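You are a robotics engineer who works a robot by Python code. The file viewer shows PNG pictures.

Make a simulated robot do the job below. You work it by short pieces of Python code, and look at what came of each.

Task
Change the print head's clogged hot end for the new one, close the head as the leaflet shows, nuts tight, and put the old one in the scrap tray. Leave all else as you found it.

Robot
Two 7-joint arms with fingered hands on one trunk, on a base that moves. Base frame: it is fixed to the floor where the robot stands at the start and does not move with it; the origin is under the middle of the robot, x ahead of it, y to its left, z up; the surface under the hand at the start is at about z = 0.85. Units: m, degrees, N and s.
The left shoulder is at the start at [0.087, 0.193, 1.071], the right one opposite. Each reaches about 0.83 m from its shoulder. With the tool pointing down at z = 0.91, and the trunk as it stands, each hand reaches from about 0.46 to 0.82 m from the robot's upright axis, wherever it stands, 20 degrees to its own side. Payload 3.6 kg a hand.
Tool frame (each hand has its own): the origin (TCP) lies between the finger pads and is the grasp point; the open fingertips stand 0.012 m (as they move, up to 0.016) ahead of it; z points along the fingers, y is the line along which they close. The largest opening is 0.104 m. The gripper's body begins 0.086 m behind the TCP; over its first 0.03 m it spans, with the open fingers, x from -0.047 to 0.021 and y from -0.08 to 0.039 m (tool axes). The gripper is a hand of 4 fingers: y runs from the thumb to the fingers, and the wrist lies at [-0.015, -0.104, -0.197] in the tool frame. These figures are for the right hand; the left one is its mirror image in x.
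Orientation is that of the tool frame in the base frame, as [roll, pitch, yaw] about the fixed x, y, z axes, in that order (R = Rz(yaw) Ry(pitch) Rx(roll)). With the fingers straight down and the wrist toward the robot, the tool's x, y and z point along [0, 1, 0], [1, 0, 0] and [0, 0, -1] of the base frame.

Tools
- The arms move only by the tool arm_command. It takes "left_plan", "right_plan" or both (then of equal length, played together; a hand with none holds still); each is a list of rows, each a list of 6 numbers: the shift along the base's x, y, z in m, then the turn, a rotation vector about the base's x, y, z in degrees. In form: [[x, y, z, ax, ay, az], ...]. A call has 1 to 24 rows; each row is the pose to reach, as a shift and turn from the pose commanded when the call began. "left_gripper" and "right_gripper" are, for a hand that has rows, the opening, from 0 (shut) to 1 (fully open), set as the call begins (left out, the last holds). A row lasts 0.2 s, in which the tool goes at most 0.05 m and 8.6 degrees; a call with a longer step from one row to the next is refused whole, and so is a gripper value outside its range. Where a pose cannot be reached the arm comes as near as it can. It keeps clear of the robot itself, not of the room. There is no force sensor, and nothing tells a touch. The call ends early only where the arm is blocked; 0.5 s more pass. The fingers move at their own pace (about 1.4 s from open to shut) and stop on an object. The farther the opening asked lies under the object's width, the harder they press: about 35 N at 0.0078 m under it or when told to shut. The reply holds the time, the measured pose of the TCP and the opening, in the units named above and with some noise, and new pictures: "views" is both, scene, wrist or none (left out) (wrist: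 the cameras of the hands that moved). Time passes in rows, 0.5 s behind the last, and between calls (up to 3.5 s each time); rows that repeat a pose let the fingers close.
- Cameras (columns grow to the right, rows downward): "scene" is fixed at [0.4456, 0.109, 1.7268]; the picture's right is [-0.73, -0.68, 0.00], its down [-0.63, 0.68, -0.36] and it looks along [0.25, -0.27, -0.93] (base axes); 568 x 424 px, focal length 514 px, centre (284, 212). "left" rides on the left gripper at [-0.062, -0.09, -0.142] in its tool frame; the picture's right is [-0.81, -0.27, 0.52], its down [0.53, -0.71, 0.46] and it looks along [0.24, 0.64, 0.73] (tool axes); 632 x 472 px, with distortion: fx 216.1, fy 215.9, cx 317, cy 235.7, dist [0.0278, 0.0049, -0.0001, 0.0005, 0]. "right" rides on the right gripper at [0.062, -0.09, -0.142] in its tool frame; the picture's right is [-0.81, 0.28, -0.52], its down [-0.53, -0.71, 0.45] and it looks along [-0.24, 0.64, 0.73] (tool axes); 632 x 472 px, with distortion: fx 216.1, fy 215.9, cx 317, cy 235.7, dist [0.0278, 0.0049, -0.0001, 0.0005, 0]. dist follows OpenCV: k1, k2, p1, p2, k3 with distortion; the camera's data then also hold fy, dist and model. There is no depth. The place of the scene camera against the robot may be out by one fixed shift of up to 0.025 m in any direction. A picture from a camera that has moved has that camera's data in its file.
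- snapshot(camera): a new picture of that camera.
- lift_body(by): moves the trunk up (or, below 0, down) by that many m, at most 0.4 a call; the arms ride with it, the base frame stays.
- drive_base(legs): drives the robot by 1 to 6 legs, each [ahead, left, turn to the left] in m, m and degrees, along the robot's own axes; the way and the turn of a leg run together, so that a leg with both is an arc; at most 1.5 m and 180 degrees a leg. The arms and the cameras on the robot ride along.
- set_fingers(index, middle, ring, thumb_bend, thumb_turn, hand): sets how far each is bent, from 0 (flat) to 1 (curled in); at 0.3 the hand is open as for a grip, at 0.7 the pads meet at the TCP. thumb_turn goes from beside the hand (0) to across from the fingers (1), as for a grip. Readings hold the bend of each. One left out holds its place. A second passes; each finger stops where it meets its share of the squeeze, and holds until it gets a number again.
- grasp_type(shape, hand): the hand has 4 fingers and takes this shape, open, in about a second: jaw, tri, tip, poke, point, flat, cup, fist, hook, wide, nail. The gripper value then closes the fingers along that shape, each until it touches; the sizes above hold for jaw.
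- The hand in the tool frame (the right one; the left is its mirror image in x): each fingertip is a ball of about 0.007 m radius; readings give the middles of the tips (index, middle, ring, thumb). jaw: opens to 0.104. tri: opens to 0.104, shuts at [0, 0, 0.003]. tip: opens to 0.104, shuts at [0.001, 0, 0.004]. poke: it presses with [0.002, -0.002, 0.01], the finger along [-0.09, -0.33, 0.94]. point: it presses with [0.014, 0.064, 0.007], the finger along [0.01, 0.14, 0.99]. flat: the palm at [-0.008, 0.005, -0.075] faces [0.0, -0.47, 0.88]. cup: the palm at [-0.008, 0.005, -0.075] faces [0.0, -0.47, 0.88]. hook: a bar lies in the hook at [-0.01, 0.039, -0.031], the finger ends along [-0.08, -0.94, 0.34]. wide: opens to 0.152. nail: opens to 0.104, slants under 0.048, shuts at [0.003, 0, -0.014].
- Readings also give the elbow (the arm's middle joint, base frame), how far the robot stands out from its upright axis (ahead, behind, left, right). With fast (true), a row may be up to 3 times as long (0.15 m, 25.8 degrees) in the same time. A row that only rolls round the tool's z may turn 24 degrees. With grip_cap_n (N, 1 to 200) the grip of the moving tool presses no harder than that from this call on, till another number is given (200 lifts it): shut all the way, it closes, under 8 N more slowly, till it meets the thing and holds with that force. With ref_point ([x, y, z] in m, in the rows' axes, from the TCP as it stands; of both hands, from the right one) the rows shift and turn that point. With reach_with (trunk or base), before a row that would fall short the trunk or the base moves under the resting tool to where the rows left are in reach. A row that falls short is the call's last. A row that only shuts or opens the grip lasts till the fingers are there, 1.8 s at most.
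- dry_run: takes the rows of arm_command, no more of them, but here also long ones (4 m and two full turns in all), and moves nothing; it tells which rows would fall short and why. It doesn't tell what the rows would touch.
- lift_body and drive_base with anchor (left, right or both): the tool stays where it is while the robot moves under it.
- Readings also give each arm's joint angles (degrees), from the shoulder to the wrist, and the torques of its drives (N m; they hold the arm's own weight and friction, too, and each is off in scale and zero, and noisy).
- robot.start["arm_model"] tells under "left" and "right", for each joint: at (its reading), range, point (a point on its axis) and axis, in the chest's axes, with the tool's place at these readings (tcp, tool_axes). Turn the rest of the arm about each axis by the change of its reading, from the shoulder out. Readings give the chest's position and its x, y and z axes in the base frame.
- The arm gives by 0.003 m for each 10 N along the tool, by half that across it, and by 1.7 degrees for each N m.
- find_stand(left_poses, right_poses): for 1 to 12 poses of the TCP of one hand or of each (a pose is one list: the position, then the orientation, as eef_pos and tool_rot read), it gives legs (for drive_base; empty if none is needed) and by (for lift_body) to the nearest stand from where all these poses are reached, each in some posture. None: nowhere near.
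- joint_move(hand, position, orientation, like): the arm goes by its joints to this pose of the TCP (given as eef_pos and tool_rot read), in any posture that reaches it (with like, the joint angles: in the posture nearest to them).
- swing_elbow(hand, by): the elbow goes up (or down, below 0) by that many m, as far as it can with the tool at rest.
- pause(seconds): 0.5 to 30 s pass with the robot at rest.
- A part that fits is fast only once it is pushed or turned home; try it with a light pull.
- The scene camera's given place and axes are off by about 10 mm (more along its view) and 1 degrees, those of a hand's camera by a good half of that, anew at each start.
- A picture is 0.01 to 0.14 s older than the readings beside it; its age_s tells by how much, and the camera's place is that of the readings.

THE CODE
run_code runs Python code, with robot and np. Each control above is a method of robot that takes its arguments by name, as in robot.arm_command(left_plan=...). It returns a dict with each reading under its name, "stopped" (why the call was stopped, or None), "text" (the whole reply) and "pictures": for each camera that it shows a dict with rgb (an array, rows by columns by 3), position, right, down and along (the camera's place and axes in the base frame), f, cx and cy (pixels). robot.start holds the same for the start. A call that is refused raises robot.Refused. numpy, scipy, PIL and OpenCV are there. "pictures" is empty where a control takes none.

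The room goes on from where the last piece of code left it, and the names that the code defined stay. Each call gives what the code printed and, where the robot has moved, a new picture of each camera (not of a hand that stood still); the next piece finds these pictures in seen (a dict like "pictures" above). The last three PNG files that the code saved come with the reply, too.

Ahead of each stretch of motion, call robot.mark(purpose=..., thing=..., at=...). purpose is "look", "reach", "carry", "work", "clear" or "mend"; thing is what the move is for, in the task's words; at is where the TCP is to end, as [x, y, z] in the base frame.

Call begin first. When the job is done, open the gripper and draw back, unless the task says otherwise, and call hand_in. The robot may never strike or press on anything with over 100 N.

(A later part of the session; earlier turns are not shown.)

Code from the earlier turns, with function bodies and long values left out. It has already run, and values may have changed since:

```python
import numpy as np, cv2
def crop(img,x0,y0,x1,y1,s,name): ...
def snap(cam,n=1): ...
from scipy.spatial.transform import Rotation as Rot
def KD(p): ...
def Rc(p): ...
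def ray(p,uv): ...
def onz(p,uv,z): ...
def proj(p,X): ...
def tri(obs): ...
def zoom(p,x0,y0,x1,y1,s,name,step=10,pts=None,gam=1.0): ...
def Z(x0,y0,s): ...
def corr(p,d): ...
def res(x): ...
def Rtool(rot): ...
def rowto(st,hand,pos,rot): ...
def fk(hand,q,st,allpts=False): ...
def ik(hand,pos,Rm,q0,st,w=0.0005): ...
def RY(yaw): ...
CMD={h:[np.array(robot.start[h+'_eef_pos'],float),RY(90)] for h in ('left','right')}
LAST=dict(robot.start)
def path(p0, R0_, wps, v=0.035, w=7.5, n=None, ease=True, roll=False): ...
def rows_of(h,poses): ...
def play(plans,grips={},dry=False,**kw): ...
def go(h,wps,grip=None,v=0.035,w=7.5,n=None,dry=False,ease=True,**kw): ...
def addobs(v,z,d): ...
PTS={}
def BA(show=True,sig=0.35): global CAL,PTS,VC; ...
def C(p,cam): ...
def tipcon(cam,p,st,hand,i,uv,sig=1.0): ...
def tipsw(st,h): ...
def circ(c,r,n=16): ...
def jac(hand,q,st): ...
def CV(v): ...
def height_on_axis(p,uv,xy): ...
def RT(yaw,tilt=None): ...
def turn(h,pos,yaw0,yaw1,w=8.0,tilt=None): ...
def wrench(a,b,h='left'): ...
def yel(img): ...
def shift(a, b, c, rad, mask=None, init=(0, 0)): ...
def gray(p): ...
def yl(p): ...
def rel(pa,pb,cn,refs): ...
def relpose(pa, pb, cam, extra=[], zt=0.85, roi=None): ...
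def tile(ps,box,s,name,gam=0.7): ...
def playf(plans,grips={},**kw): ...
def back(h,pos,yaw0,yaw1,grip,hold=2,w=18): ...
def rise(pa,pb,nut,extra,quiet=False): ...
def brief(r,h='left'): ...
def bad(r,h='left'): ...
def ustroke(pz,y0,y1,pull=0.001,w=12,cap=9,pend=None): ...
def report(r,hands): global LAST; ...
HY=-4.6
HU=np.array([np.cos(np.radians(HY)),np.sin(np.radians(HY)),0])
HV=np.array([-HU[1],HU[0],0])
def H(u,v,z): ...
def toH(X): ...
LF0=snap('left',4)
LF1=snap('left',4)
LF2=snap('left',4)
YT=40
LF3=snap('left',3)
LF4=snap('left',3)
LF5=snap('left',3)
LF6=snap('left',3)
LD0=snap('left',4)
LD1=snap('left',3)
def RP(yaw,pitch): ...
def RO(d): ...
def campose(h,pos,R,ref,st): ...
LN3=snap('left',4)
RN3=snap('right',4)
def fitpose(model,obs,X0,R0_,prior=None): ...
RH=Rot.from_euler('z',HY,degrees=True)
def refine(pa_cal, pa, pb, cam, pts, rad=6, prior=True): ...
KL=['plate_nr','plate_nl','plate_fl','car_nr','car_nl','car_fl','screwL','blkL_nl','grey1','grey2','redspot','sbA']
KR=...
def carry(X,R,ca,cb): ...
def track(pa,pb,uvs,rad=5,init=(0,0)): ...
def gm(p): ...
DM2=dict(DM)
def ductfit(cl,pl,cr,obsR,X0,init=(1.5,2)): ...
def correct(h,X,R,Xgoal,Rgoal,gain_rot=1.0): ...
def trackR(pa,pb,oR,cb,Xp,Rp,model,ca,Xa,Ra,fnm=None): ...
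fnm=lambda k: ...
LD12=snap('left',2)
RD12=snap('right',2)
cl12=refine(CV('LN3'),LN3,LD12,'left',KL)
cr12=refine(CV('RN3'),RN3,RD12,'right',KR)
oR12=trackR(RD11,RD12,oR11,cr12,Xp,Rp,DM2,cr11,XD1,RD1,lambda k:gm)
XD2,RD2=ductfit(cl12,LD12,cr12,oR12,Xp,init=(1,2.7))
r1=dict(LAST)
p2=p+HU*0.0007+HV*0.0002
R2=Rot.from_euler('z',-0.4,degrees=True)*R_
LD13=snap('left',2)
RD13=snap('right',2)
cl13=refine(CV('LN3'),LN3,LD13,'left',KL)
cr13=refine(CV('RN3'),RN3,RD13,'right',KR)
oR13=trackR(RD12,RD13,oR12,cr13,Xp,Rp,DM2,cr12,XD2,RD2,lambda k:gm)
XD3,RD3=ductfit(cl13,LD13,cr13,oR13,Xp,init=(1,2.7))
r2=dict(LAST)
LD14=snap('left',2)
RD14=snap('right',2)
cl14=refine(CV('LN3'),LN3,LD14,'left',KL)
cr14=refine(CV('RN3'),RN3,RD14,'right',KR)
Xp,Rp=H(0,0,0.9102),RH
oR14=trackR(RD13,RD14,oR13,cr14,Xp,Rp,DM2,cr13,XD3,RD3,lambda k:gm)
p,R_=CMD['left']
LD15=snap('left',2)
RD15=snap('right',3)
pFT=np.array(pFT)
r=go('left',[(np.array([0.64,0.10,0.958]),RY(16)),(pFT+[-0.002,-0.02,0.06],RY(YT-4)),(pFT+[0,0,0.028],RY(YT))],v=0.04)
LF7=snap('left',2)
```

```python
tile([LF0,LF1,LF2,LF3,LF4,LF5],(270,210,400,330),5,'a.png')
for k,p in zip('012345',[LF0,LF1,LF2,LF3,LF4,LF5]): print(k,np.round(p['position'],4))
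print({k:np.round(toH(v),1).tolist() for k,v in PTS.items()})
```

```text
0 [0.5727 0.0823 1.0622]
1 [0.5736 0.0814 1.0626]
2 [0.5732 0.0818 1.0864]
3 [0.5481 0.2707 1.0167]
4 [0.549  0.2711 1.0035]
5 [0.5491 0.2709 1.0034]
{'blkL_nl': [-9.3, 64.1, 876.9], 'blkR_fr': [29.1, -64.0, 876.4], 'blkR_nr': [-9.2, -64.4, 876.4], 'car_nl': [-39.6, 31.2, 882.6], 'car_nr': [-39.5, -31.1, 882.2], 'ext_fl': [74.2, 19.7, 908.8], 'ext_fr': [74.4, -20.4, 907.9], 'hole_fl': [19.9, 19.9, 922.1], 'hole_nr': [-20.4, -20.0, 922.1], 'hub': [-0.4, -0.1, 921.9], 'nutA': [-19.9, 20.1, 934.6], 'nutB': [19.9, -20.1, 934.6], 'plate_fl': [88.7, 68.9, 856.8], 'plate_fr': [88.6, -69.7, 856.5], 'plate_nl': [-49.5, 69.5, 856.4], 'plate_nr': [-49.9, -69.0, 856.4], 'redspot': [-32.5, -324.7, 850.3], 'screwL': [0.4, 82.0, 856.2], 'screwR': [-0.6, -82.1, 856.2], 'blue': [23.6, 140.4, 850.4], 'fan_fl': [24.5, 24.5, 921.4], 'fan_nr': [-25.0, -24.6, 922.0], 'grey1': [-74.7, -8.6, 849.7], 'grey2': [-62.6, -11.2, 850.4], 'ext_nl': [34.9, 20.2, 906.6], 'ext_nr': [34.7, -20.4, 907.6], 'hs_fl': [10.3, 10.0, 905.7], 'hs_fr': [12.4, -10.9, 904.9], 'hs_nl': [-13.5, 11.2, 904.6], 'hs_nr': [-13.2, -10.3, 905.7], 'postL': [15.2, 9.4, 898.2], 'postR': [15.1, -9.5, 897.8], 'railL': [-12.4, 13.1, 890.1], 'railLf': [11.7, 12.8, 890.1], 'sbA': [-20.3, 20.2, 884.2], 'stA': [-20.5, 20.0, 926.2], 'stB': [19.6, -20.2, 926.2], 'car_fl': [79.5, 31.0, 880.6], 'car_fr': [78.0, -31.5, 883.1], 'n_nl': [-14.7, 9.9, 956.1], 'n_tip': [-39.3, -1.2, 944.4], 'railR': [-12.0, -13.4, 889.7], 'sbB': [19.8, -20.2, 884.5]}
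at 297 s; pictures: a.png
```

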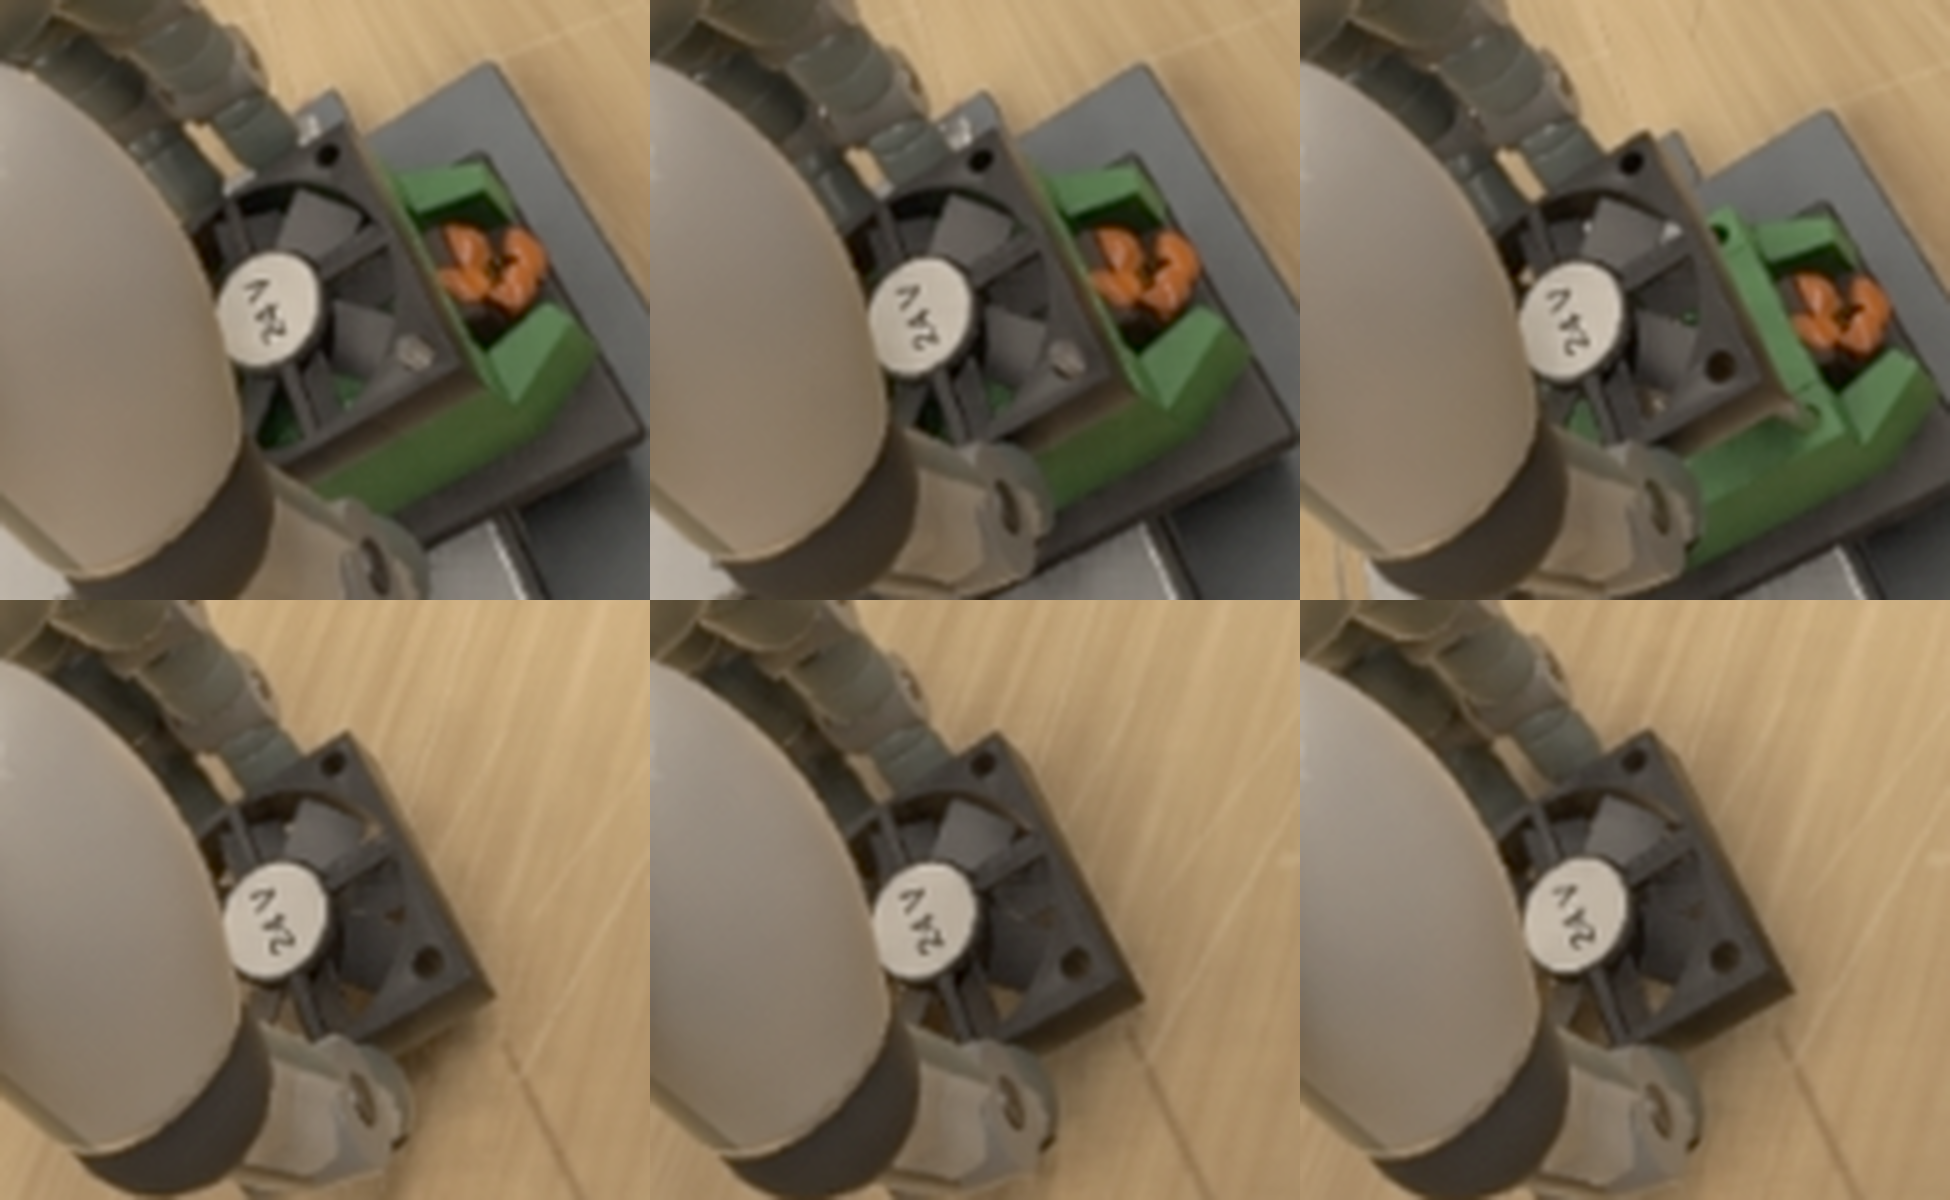

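```python
pg=pFT+[0,0,0.0008]
r=play({'left':[(pg+[0,0,d],RY(YT)) for d in (0.018,0.007,0.001,0)]},{'left':0.60})
r=play({'left':[(pg,RY(YT))]*4},{'left':0.40},grip_cap_n=8)
LF8=snap('left',2)
pF=H(0,0,0.9215)+[0.0005,0,0]
robot.mark(purpose='carry',thing='fan',at=pF.tolist())
r=play({'left':[(pg+[0,0,d],RY(YT)) for d in (0.004,0.012,0.024)]})
LF9=snap('left',2)
tile([LF4,LF8,LF9],(270,210,400,330),5,'a.png')
```

```text
left t 297.7 pos [0.6557, 0.24, 0.862] rot [179.8, 0.2, 39.9] err [ 0.7  0.  -1.6] [-0.3  0.  -0.1] w 0.0623
left t 299.3 pos [0.6558, 0.2401, 0.8624] rot [179.8, 0.2, 39.9] err [ 0.8  0.1 -1.2] [-0.3  0.  -0.1] w 0.0447
left t 300.3 pos [0.6545, 0.2409, 0.8871] rot [179.8, 0.2, 39.9] err [-0.5  0.9 -0.5] [-0.3  0.  -0.1] w 0.0447
at 300 s; pictures: scene, left, a.png
```

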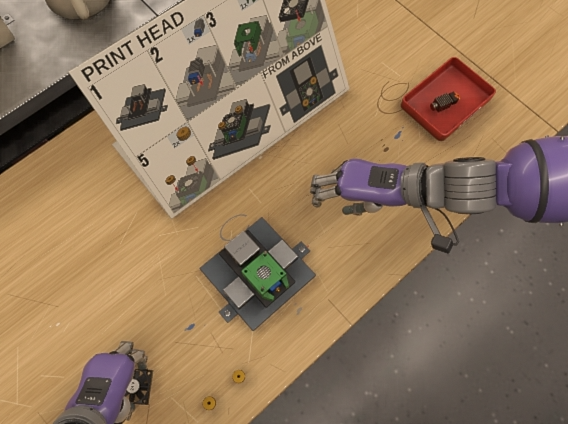

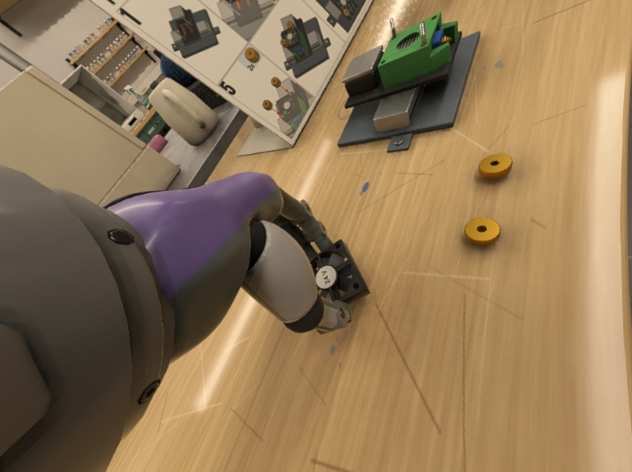

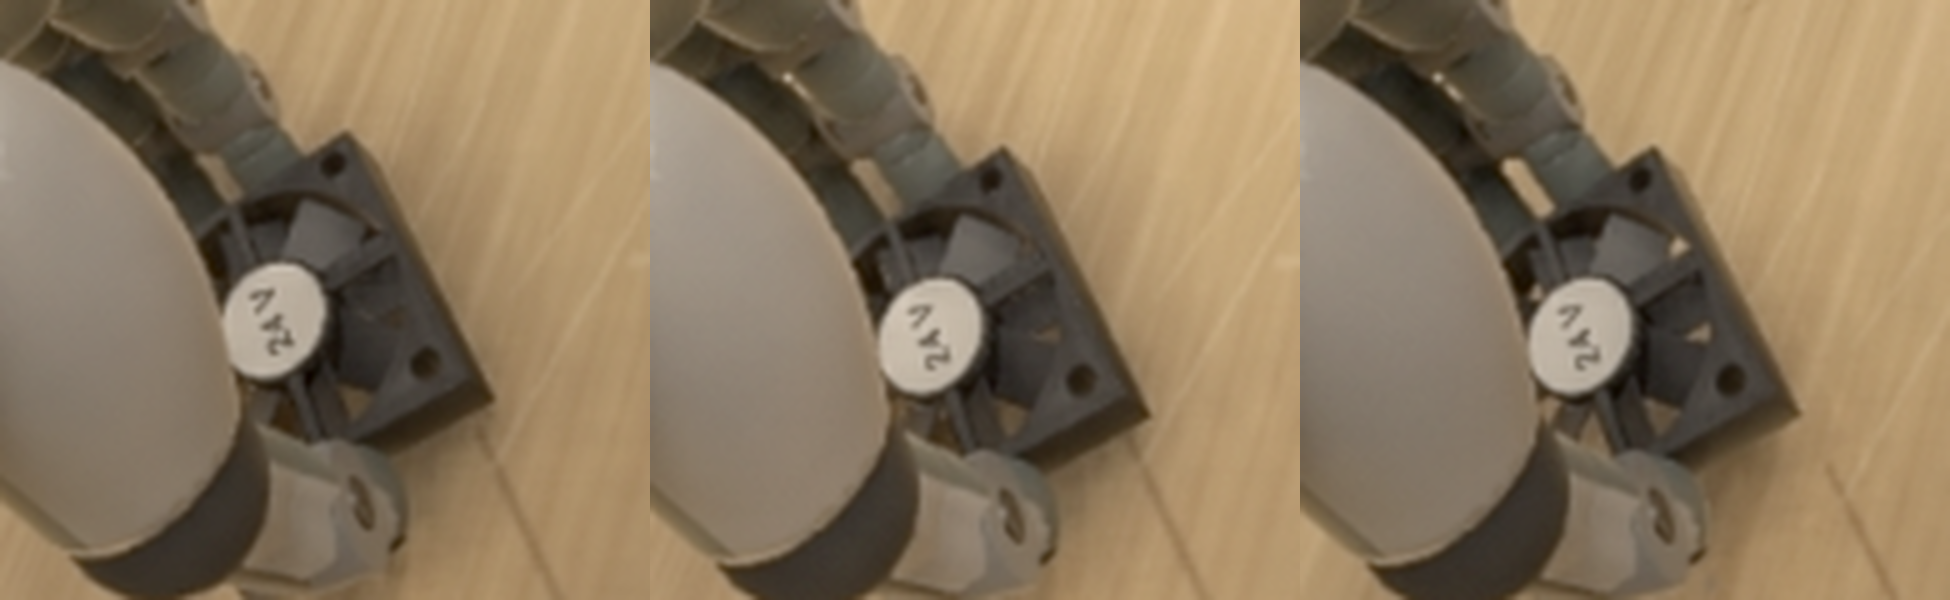

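```python
clF1=refine(CV('LN3'),LN3,LF1,'left',KL);clF2=refine(CV('LN3'),LN3,LF2,'left',KL)
XF0=H(0,0,0.922)
FM={'h_nr':(-20,-20,0),'h_nl':(-20,20,0),'hub':(0,0,0),'t_nr':(-24.6,-24.6,0),'t_nl':(-24.6,24.6,0),'b_nl':(-24.6,24.6,-12),'h_fr':(20,-20,0),'h_fl':(20,20,0),'t_fr':(24.6,-24.6,0),'b_fr':(24.6,-24.6,-12),'b_nr':(-24.6,-24.6,-12),'t_fl':(24.6,24.6,0)}
ks=['h_nr','h_nl','hub','t_nr','t_nl','b_nl']
u1={k:proj(clF1,XF0+RH.apply(np.array(FM[k])/1000))[0] for k in ks}
zoom(LF1,300,225,385,305,11,'a.png',pts=list(u1.values()),gam=0.55)
zoom(LF9,300,225,385,305,11,'b.png',gam=0.55)
for k in ks:
    s,q=shift(gray(LF1),gray(LF2),u1[k],9 if k=='hub' else 4);s2,q2=shift(gray(LF3),gray(LF9),u1[k],9 if k=='hub' else 4,init=(1.1,3.2));s3,q3=shift(gray(LF2),gray(LF3),u1[k],9 if k=='hub' else 4)
    print(k,np.round(u1[k],1),np.round(s,2),round(q,2),'|',np.round(s3,2),round(q3,2),'|',np.round(s2,2),round(q2,2))
```

```text
left n 9 of 12 med px 0.07 [ 0.15  0.18 -0.8  -0.07  0.07  0.14]
left n 8 of 12 med px 0.06 [-0.42  0.27 -0.65  0.03 -0.08  0.15]
h_nr [335.6 241.7] [0.13 0.43] 0.12 | [0.07 0.29] 0.28 | [1.35 3.17] 0.19
h_nl [353.5 281.4] [0.77 1.72] 0.66 | [ 1.32 -0.81] 0.15 | [0.63 3.5 ] 0.11
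hub [323.4 272.3] [0.25 0.74] 0.19 | [ 0.96 -0.12] 0.49 | [1.2  3.17] 0.25
t_nr [338.2 235. ] [0.1  0.68] 0.34 | [0.29 0.22] 0.12 | [1.31 3.16] 0.15
t_nl [361.4 283.7] [0.24 0.9 ] 0.15 | [ 0.88 -0.5 ] 0.41 | [0.71 3.11] 0.3
b_nl [367.3 288.4] [1.08 0.8 ] 0.68 | [1.65 0.08] 0.43 | [0.84 3.29] 0.14
at 300 s; pictures: a.png, b.png
```

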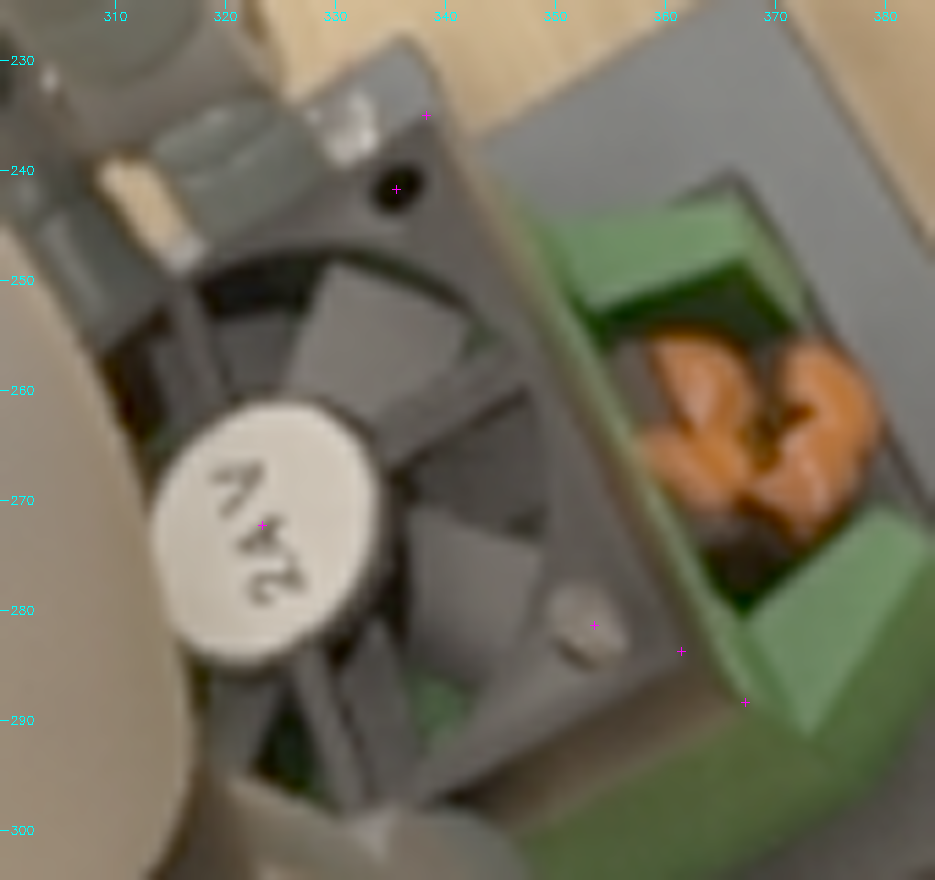

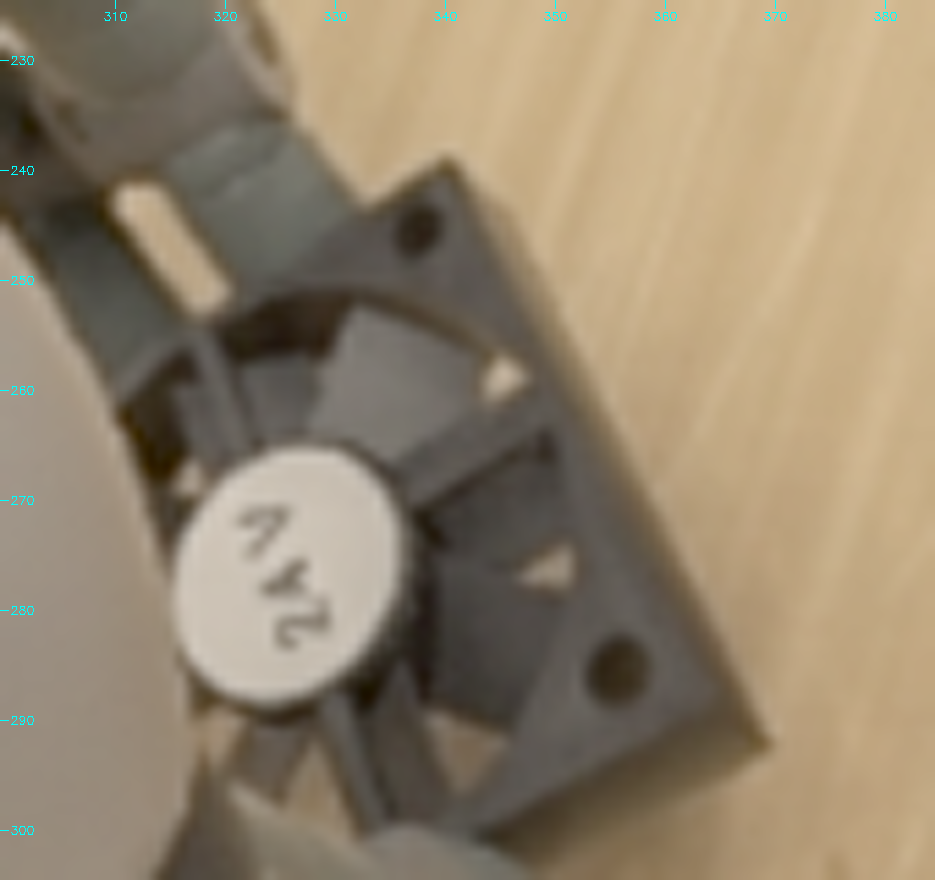

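```python
z=Z(300,225,11)
o9={'h_nr':z(418,229),'h_nl':z(617,672),'hub':np.array(z(288,577))-(np.array(z(265,532))-u1['hub']),'t_nr':z(449,156),'b_nl':z(770,744)}
o9={k:np.array(v) for k,v in o9.items()}
Xf,Rf=fitpose(FM,[(clF1,k,u) for k,u in o9.items()],XF0,RH,prior=np.r_[.004,.004,.001,np.radians([1.5,1.5,3])])
# hand command which puts the fan level over the studs, 3 mm above their tops
dR=RH*Rf.inv();Xg=H(0,0,0.922+0.020)
pH=Xg+dR.apply(pF-Xf);RHv=dR*RY(HY)
print(toH(pH),np.round(RHv.as_euler('xyz',degrees=True),1),toH(pF))
```

```text
pose in head [1.000e-01 3.300e+00 9.207e+02] rot [1.  0.4 0.2] sd [0.2 0.5 0.8 0.8 1.  0.4] res [-0.0, -0.0, 0.1, -0.2, -0.2, -0.2, -0.2, -0.1, 0.2, 0.4]
[ 4.000e-01 -3.200e+00  9.428e+02] [179.   -0.4  -4.8] [5.000e-01 0.000e+00 9.215e+02]
at 300 s; pictures: none, as the robot has not moved
```

```python
pH2=pH+[0,0,0.0015]
r=go('left',[(np.array([0.65,0.19,0.935]),RY(33)),(np.array([0.637,0.07,0.962]),RY(10)),(pH2+[0,0.008,0.013],RHv),(pH2,RHv)],v=0.04)
LF10=snap('left',2);RF10=snap('right',3)
cl=refine(CV('LN3'),LN3,LF10,'left',KL);cr=refine(CV('RN3'),RN3,RF10,'right',KR)
Xp,Rp=carry(Xf,Rf,clF1,cl);print(toH(Xp),np.round((RH.inv()*Rp).as_rotvec(degrees=True),1))
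kr=['h_nr','h_nl','hub','t_nr','t_nl','b_nl','b_nr','b_fr','t_fr','h_fl','t_fl']
zoom(RF10,160,95,270,185,10,'b.png',gam=0.6,pts=[proj(cr,Xp+Rp.apply(np.array(FM[k])/1000))[0] for k in kr])
zoom(LF10,300,225,385,305,11,'a.png',gam=0.55,pts=list(o9.values()))
```

```text
left t 302.7 pos [0.6284, -0.0173, 0.943] rot [179.0, -0.2, -4.7] err [-0.2  0.1 -1.3] [-0.   0.2  0.1] w 0.0448
left n 11 of 12 med px 0.18 [-0.51 -0.78  0.17 -0.14  0.01  0.07]
right n 11 of 14 med px 0.03 [ 0.07 -0.24  0.08 -0.02 -0.02  0.01]
[ 6.000e-01 -1.600e+00  9.431e+02] [ 0.1 -0.1 -0.1]
at 303 s; pictures: scene, left, b.png, a.png
```

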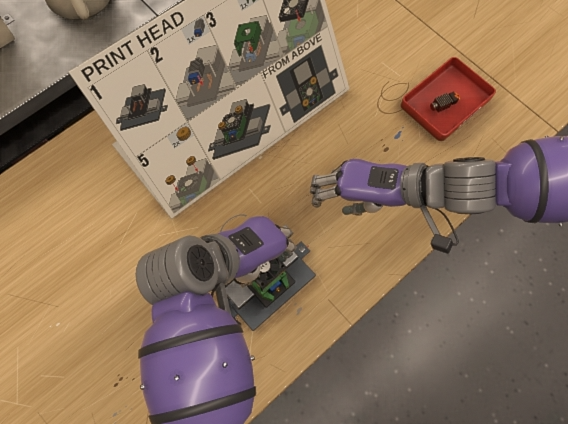

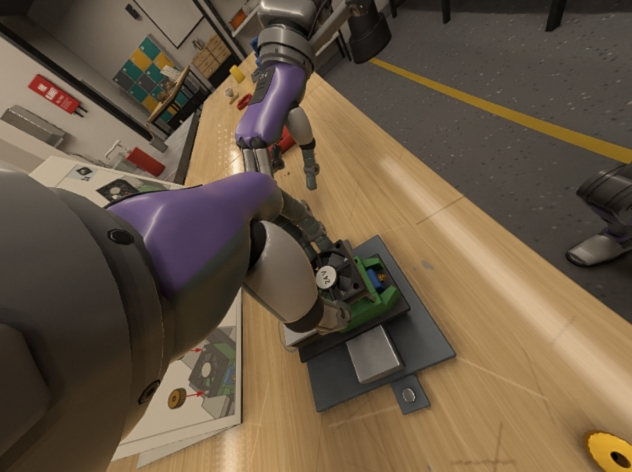

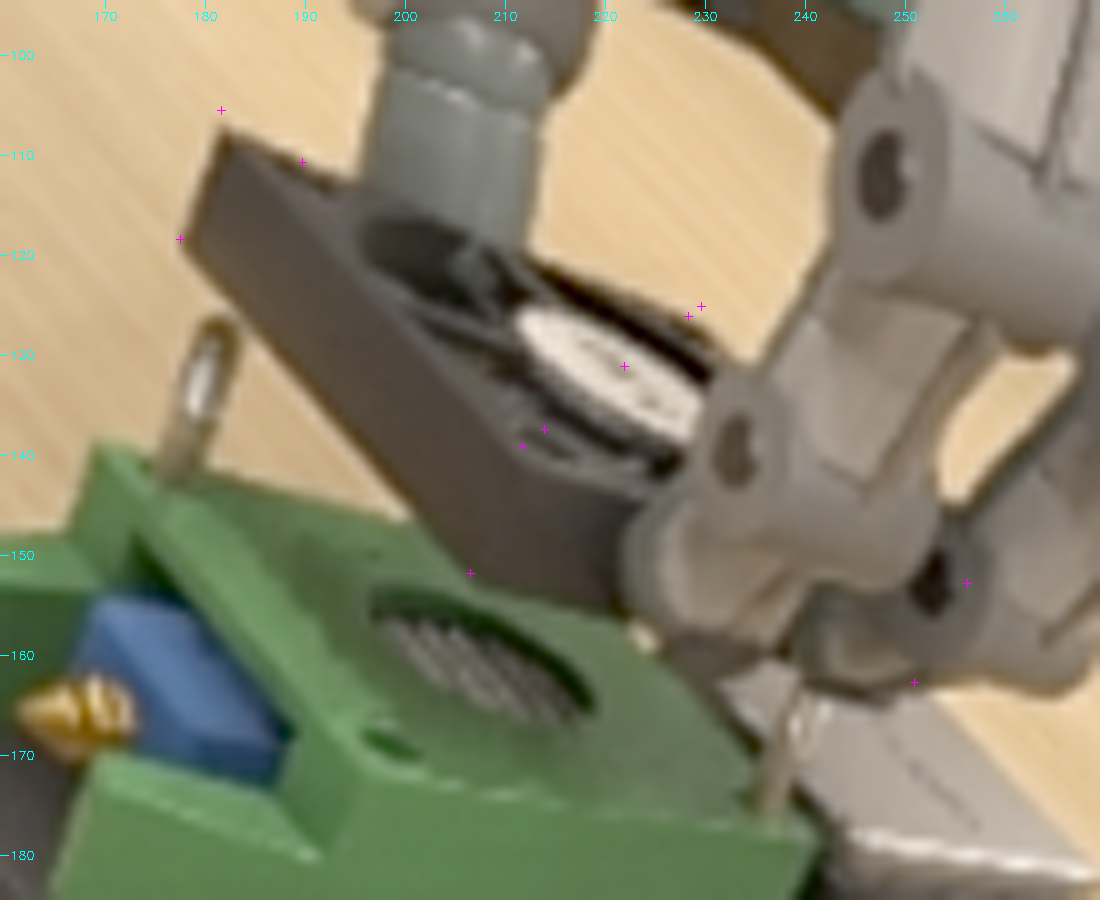

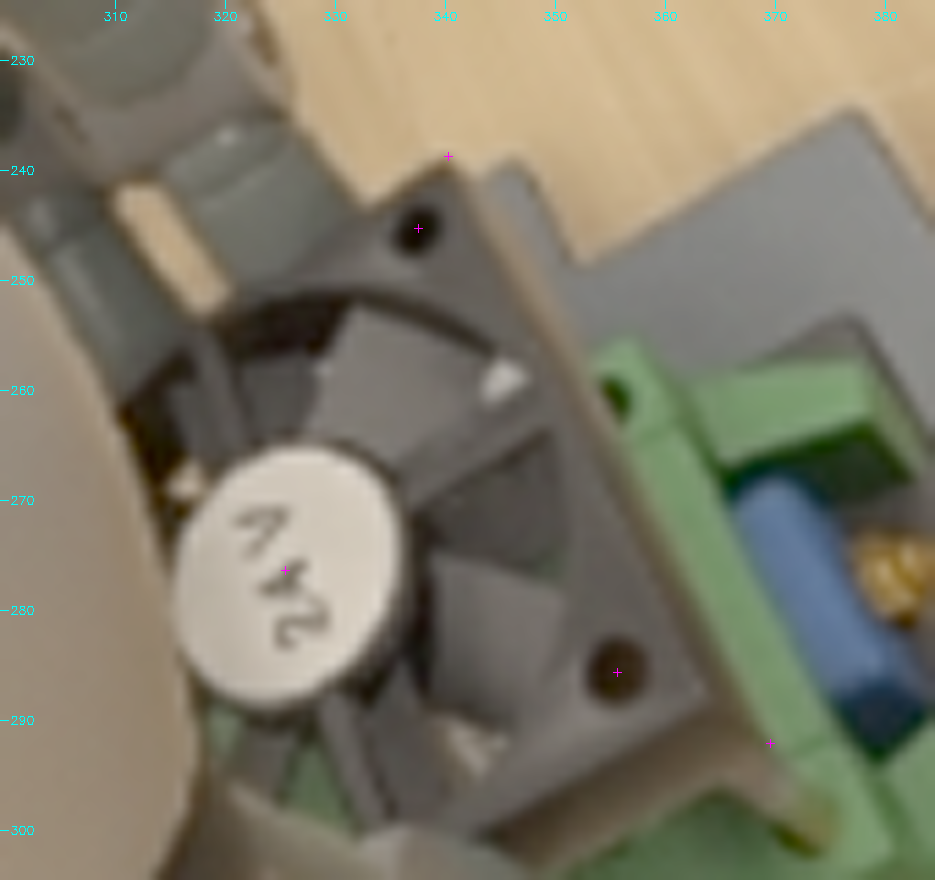

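```python
z=Z(160,95,10)
oF={'t_nl':z(224,125),'b_nl':z(181,245),'h_nr':z(543,445),'t_nr':z(521,459),'hub':z(620,378)}
oF={k:np.array(v) for k,v in oF.items()}
o10={}
for k,u in o9.items():
    if k in('h_nr','h_nl','hub'):
        s,q=shift(gray(LF9),gray(LF10),u,9 if k=='hub' else 4);o10[k]=u+s;print(k,np.round(s,2),round(q,2))
    else:o10[k]=u+[-0.1,0.05]
XF2,RF2_=fitpose(FM,[(cl,k,u) for k,u in o10.items()]+[(cr,k,u) for k,u in oF.items()],Xp,Rp)
for nm,m in (('A',(-20,20,-12)),('B',(20,-20,-12))): print(nm,toH(XF2+RF2_.apply(np.array(m)/1000)))
```

```text
h_nr [ 0.23 -0.25] 0.3
h_nl [ 0.06 -0.23] 0.21
hub [-0.07  0.01] 0.69
pose in head [ 7.000e-01 -2.100e+00  9.421e+02] rot [ 0.5  0.4 -0.2] sd [0.1 0.1 0.3 0.3 0.7 0.3] res [0.0, 0.3, -0.0, -0.1, 0.2, -0.3, 0.2, -0.0, 0.3, 0.2, 0.0, -0.4, 0.0, 0.3, 0.1, -0.2, 0.1, 0.1, 0.4, 0.1]
A [-19.3  18.1 930.5]
B [ 20.5 -22.  929.8]
at 303 s; pictures: none, as the robot has not moved
```

```python
pc,Rc2=correct('left',XF2,RF2_,H(-0.0002,-0.0001,0.9407),RH,0.5)
r=play({'left':[(pc+[0,0,0.0005],Rc2),(pc,Rc2)]})
LF11=snap('left',2);RF11=snap('right',3)
def fanfit(pl,pr,plA,prA,oL,oR,clA,crA,XA,RA):
    cl_=refine(CV('LN3'),LN3,pl,'left',KL);cr_=refine(CV('RN3'),RN3,pr,'right',KR)
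    Xp,Rp=carry(XA,RA,clA,cl_);print('carry',toH(Xp))
    oR2=trackR(prA,pr,oR,cr_,Xp,Rp,FM,crA,XA,RA);oL2={}
    for k,u in oL.items():
        s,q=shift(gray(plA),gray(pl),u,9 if k=='hub' else 4)
        if q<0.3: oL2[k]=u+s
    print(list(oL2),list(oR2))
    X,R=fitpose(FM,[(cl_,k,u) for k,u in oL2.items()]+[(cr_,k,u) for k,u in oR2.items()],Xp,Rp,prior=np.r_[.003,.003,.003,np.radians([1,1,1])])
    for nm,m in (('A',(-20,20,-12)),('B',(20,-20,-12))): print(nm,toH(X+R.apply(np.array(m)/1000)))
    return dict(X=X,R=R,cl=cl_,cr=cr_,oL=oL2,oR=oR2,pl=pl,pr=pr)
F11=fanfit(LF11,RF11,LF10,RF10,o10,oF,cl,cr,XF2,RF2_)
tile([RF10,RF11],(160,95,270,185),7,'b.png')
```

```text
left t 303.3 pos [0.6286, -0.0151, 0.9415] rot [178.8, -0.7, -4.6] err [ 0.8  0.3 -1.4] [ 0.  -0.1  0.1] w 0.0448
left n 9 of 12 med px 0.07 [-0.47  0.18 -0.17 -0.02 -0.06  0.09]
right n 11 of 14 med px 0.04 [ 0.2  -0.34 -0.04 -0.03 -0.02  0.  ]
carry [-3.000e-01  9.000e-01  9.416e+02]
['h_nr', 'h_nl', 'hub', 't_nr'] ['t_nl', 'b_nl', 'h_nr', 't_nr', 'hub']
pose in head [-2.000e-01  8.000e-01  9.414e+02] rot [ 0.1 -0.   0.1] sd [0.1 0.1 0.2 0.3 0.6 0.3] res [-0.1, 0.4, -0.1, -0.3, 0.2, -0.2, 0.1, 0.2, -0.2, -0.3, -0.0, 0.3, -0.4, -0.5, 0.2, 0.1, 0.5, 0.3]
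A [-20.2  20.8 929.5]
B [ 19.9 -19.1 929.4]
at 303 s; pictures: scene, b.png
```

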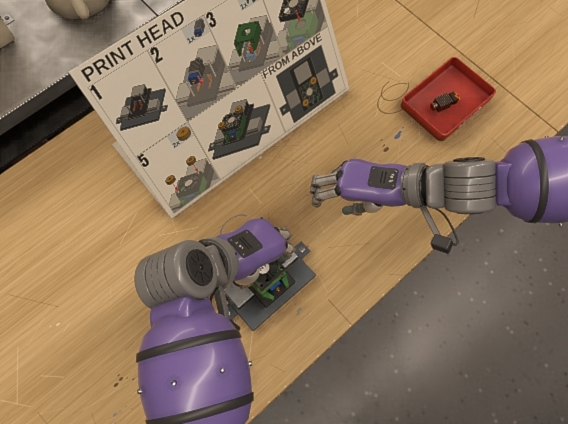

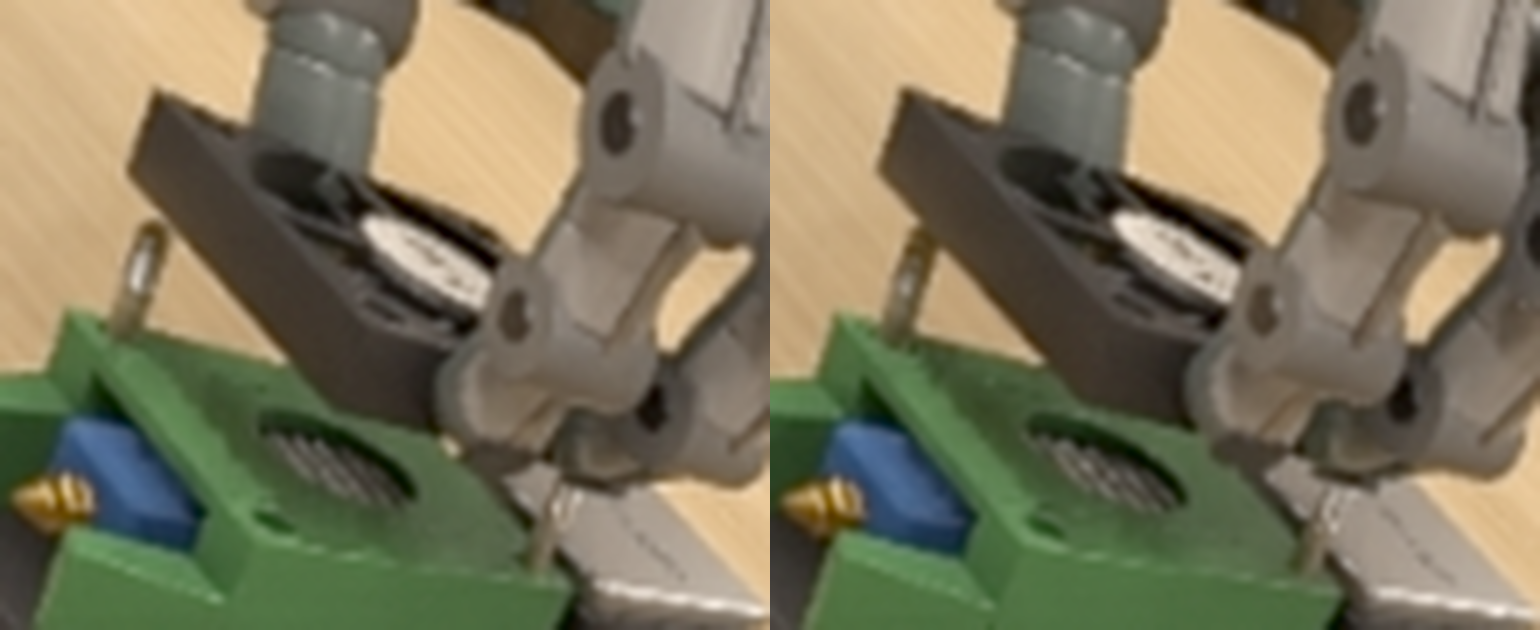

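```python
r0=dict(LAST);p,R_=CMD['left'];p2=p-HV*0.0006
r=play({'left':[(p2-[0,0,d],R_) for d in (0.001,0.003,0.006,0.009)]})
print(wrench(r,r0))
LF12=snap('left',2);RF12=snap('right',3)
def nextfit(F,pl,pr): return fanfit(pl,pr,F['pl'],F['pr'],F['oL'],F['oR'],F['cl'],F['cr'],F['X'],F['R'])
F12=nextfit(F11,LF12,RF12)
tile([RF11,RF12],(160,95,270,185),7,'b.png');tile([LF11,LF12],(300,225,385,305),8,'a.png')
```

```text
left t 304.6 pos [0.6277, -0.0167, 0.9332] rot [178.8, -0.6, -4.6] err [-0.1 -0.7 -0.7] [0.  0.  0.1] w 0.0448
[-6.32  0.67 -0.15 -0.1  -1.21  0.71]
left n 10 of 12 med px 0.11 [ 0.75 -0.35 -0.49 -0.02  0.02  0.02]
right n 11 of 14 med px 0.03 [ 0.15 -0.33 -0.09 -0.02 -0.01 -0.01]
carry [-1.000e-01  3.000e-01  9.322e+02]
['h_nr', 'hub'] ['t_nl', 'b_nl', 'h_nr', 't_nr', 'hub']
pose in head [-3.000e-01  3.000e-01  9.321e+02] rot [ 0.1 -0.1  0.2] sd [0.1 0.2 0.2 0.3 0.6 0.3] res [0.1, 0.4, 0.5, -0.3, -0.1, -0.3, -0.0, 0.2, -0.3, -0.4, 0.4, 0.2, 0.7, 0.2]
A [-20.4  20.3 920.2]
B [ 19.8 -19.6 920.1]
at 305 s; pictures: scene, left, b.png, a.png
```

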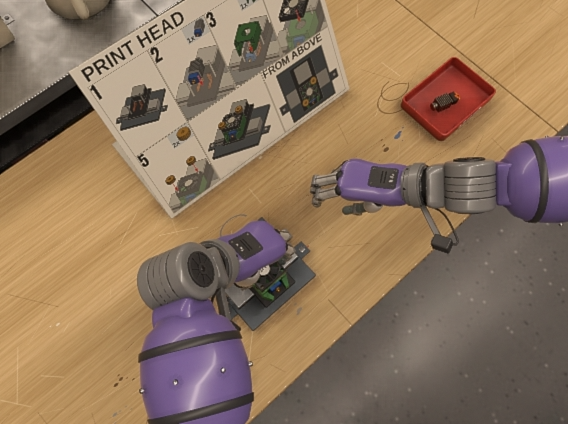

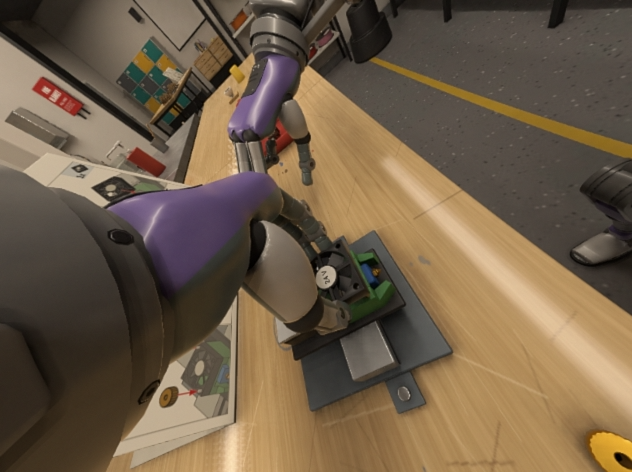

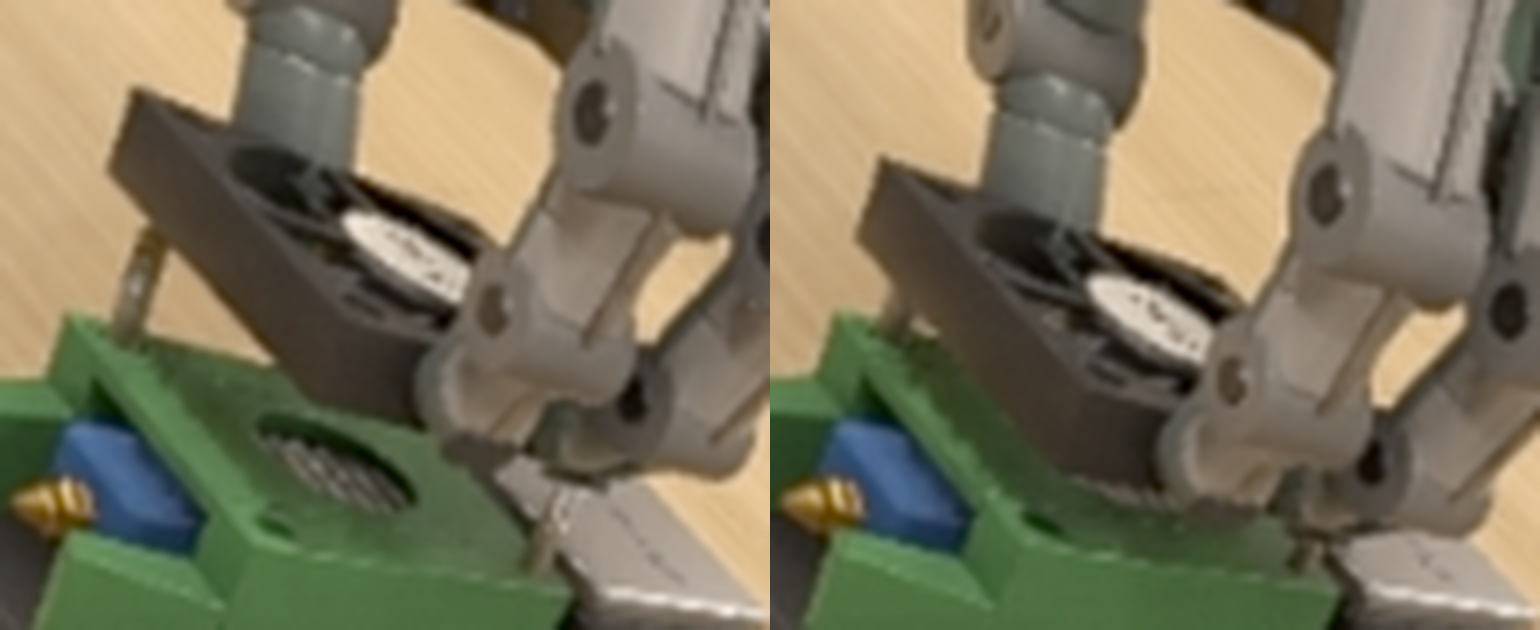

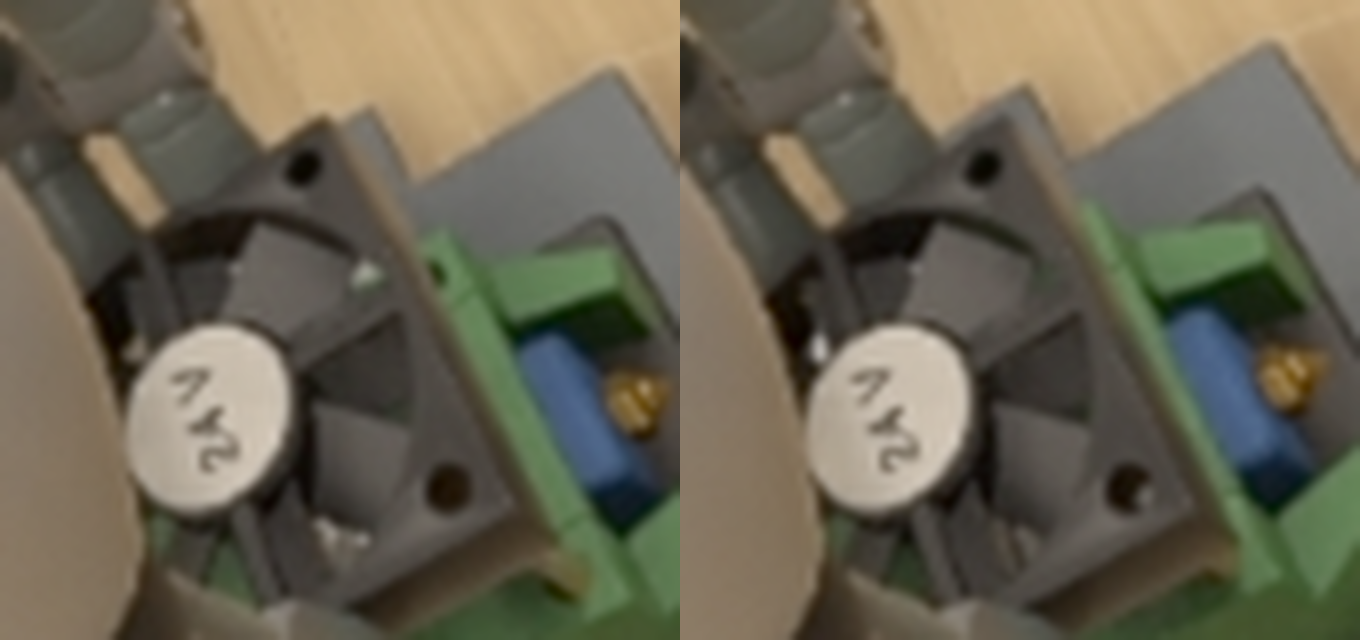

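```python
r0=dict(LAST);p,R_=CMD['left'];p2=p-HV*0.0002+HU*0.0002
r=play({'left':[(p2-[0,0,d],R_) for d in (0.003,0.007,0.010,0.0118)]})
print(wrench(r,r0))
LF13=snap('left',2);RF13=snap('right',3)
F13=nextfit(F12,LF13,RF13)
tile([RF12,RF13],(160,105,270,195),7,'b.png');tile([LF1,LF13],(300,225,385,305),8,'a.png')
```

```text
left t 305.7 pos [0.6273, -0.0152, 0.9222] rot [178.8, -0.7, -4.6] err [-0.7  1.   0.1] [ 0.  -0.1  0.1] w 0.0448
[ 5.36 -1.23 -3.48  0.12  1.11 -0.77]
left n 9 of 12 med px 0.11 [ 0.18  0.03 -0.48  0.12  0.04 -0.01]
right n 11 of 14 med px 0.05 [ 0.25 -0.34 -0.03 -0.03 -0.03 -0.  ]
carry [-5.000e-01  0.000e+00  9.214e+02]
['h_nr', 'hub'] ['t_nl', 'h_nr', 't_nr']
pose in head [-3.00e-01 -1.00e-01  9.22e+02] rot [ 0.4  0.  -0. ] sd [0.2 0.2 0.3 0.4 0.8 0.4] res [-0.2, 0.3, 0.2, -0.3, 0.1, 0.1, -0.4, -0.4, 0.3, 0.3]
A [-20.3  20.  910.2]
B [ 19.7 -20.  909.9]
at 306 s; pictures: scene, left, b.png, a.png
```

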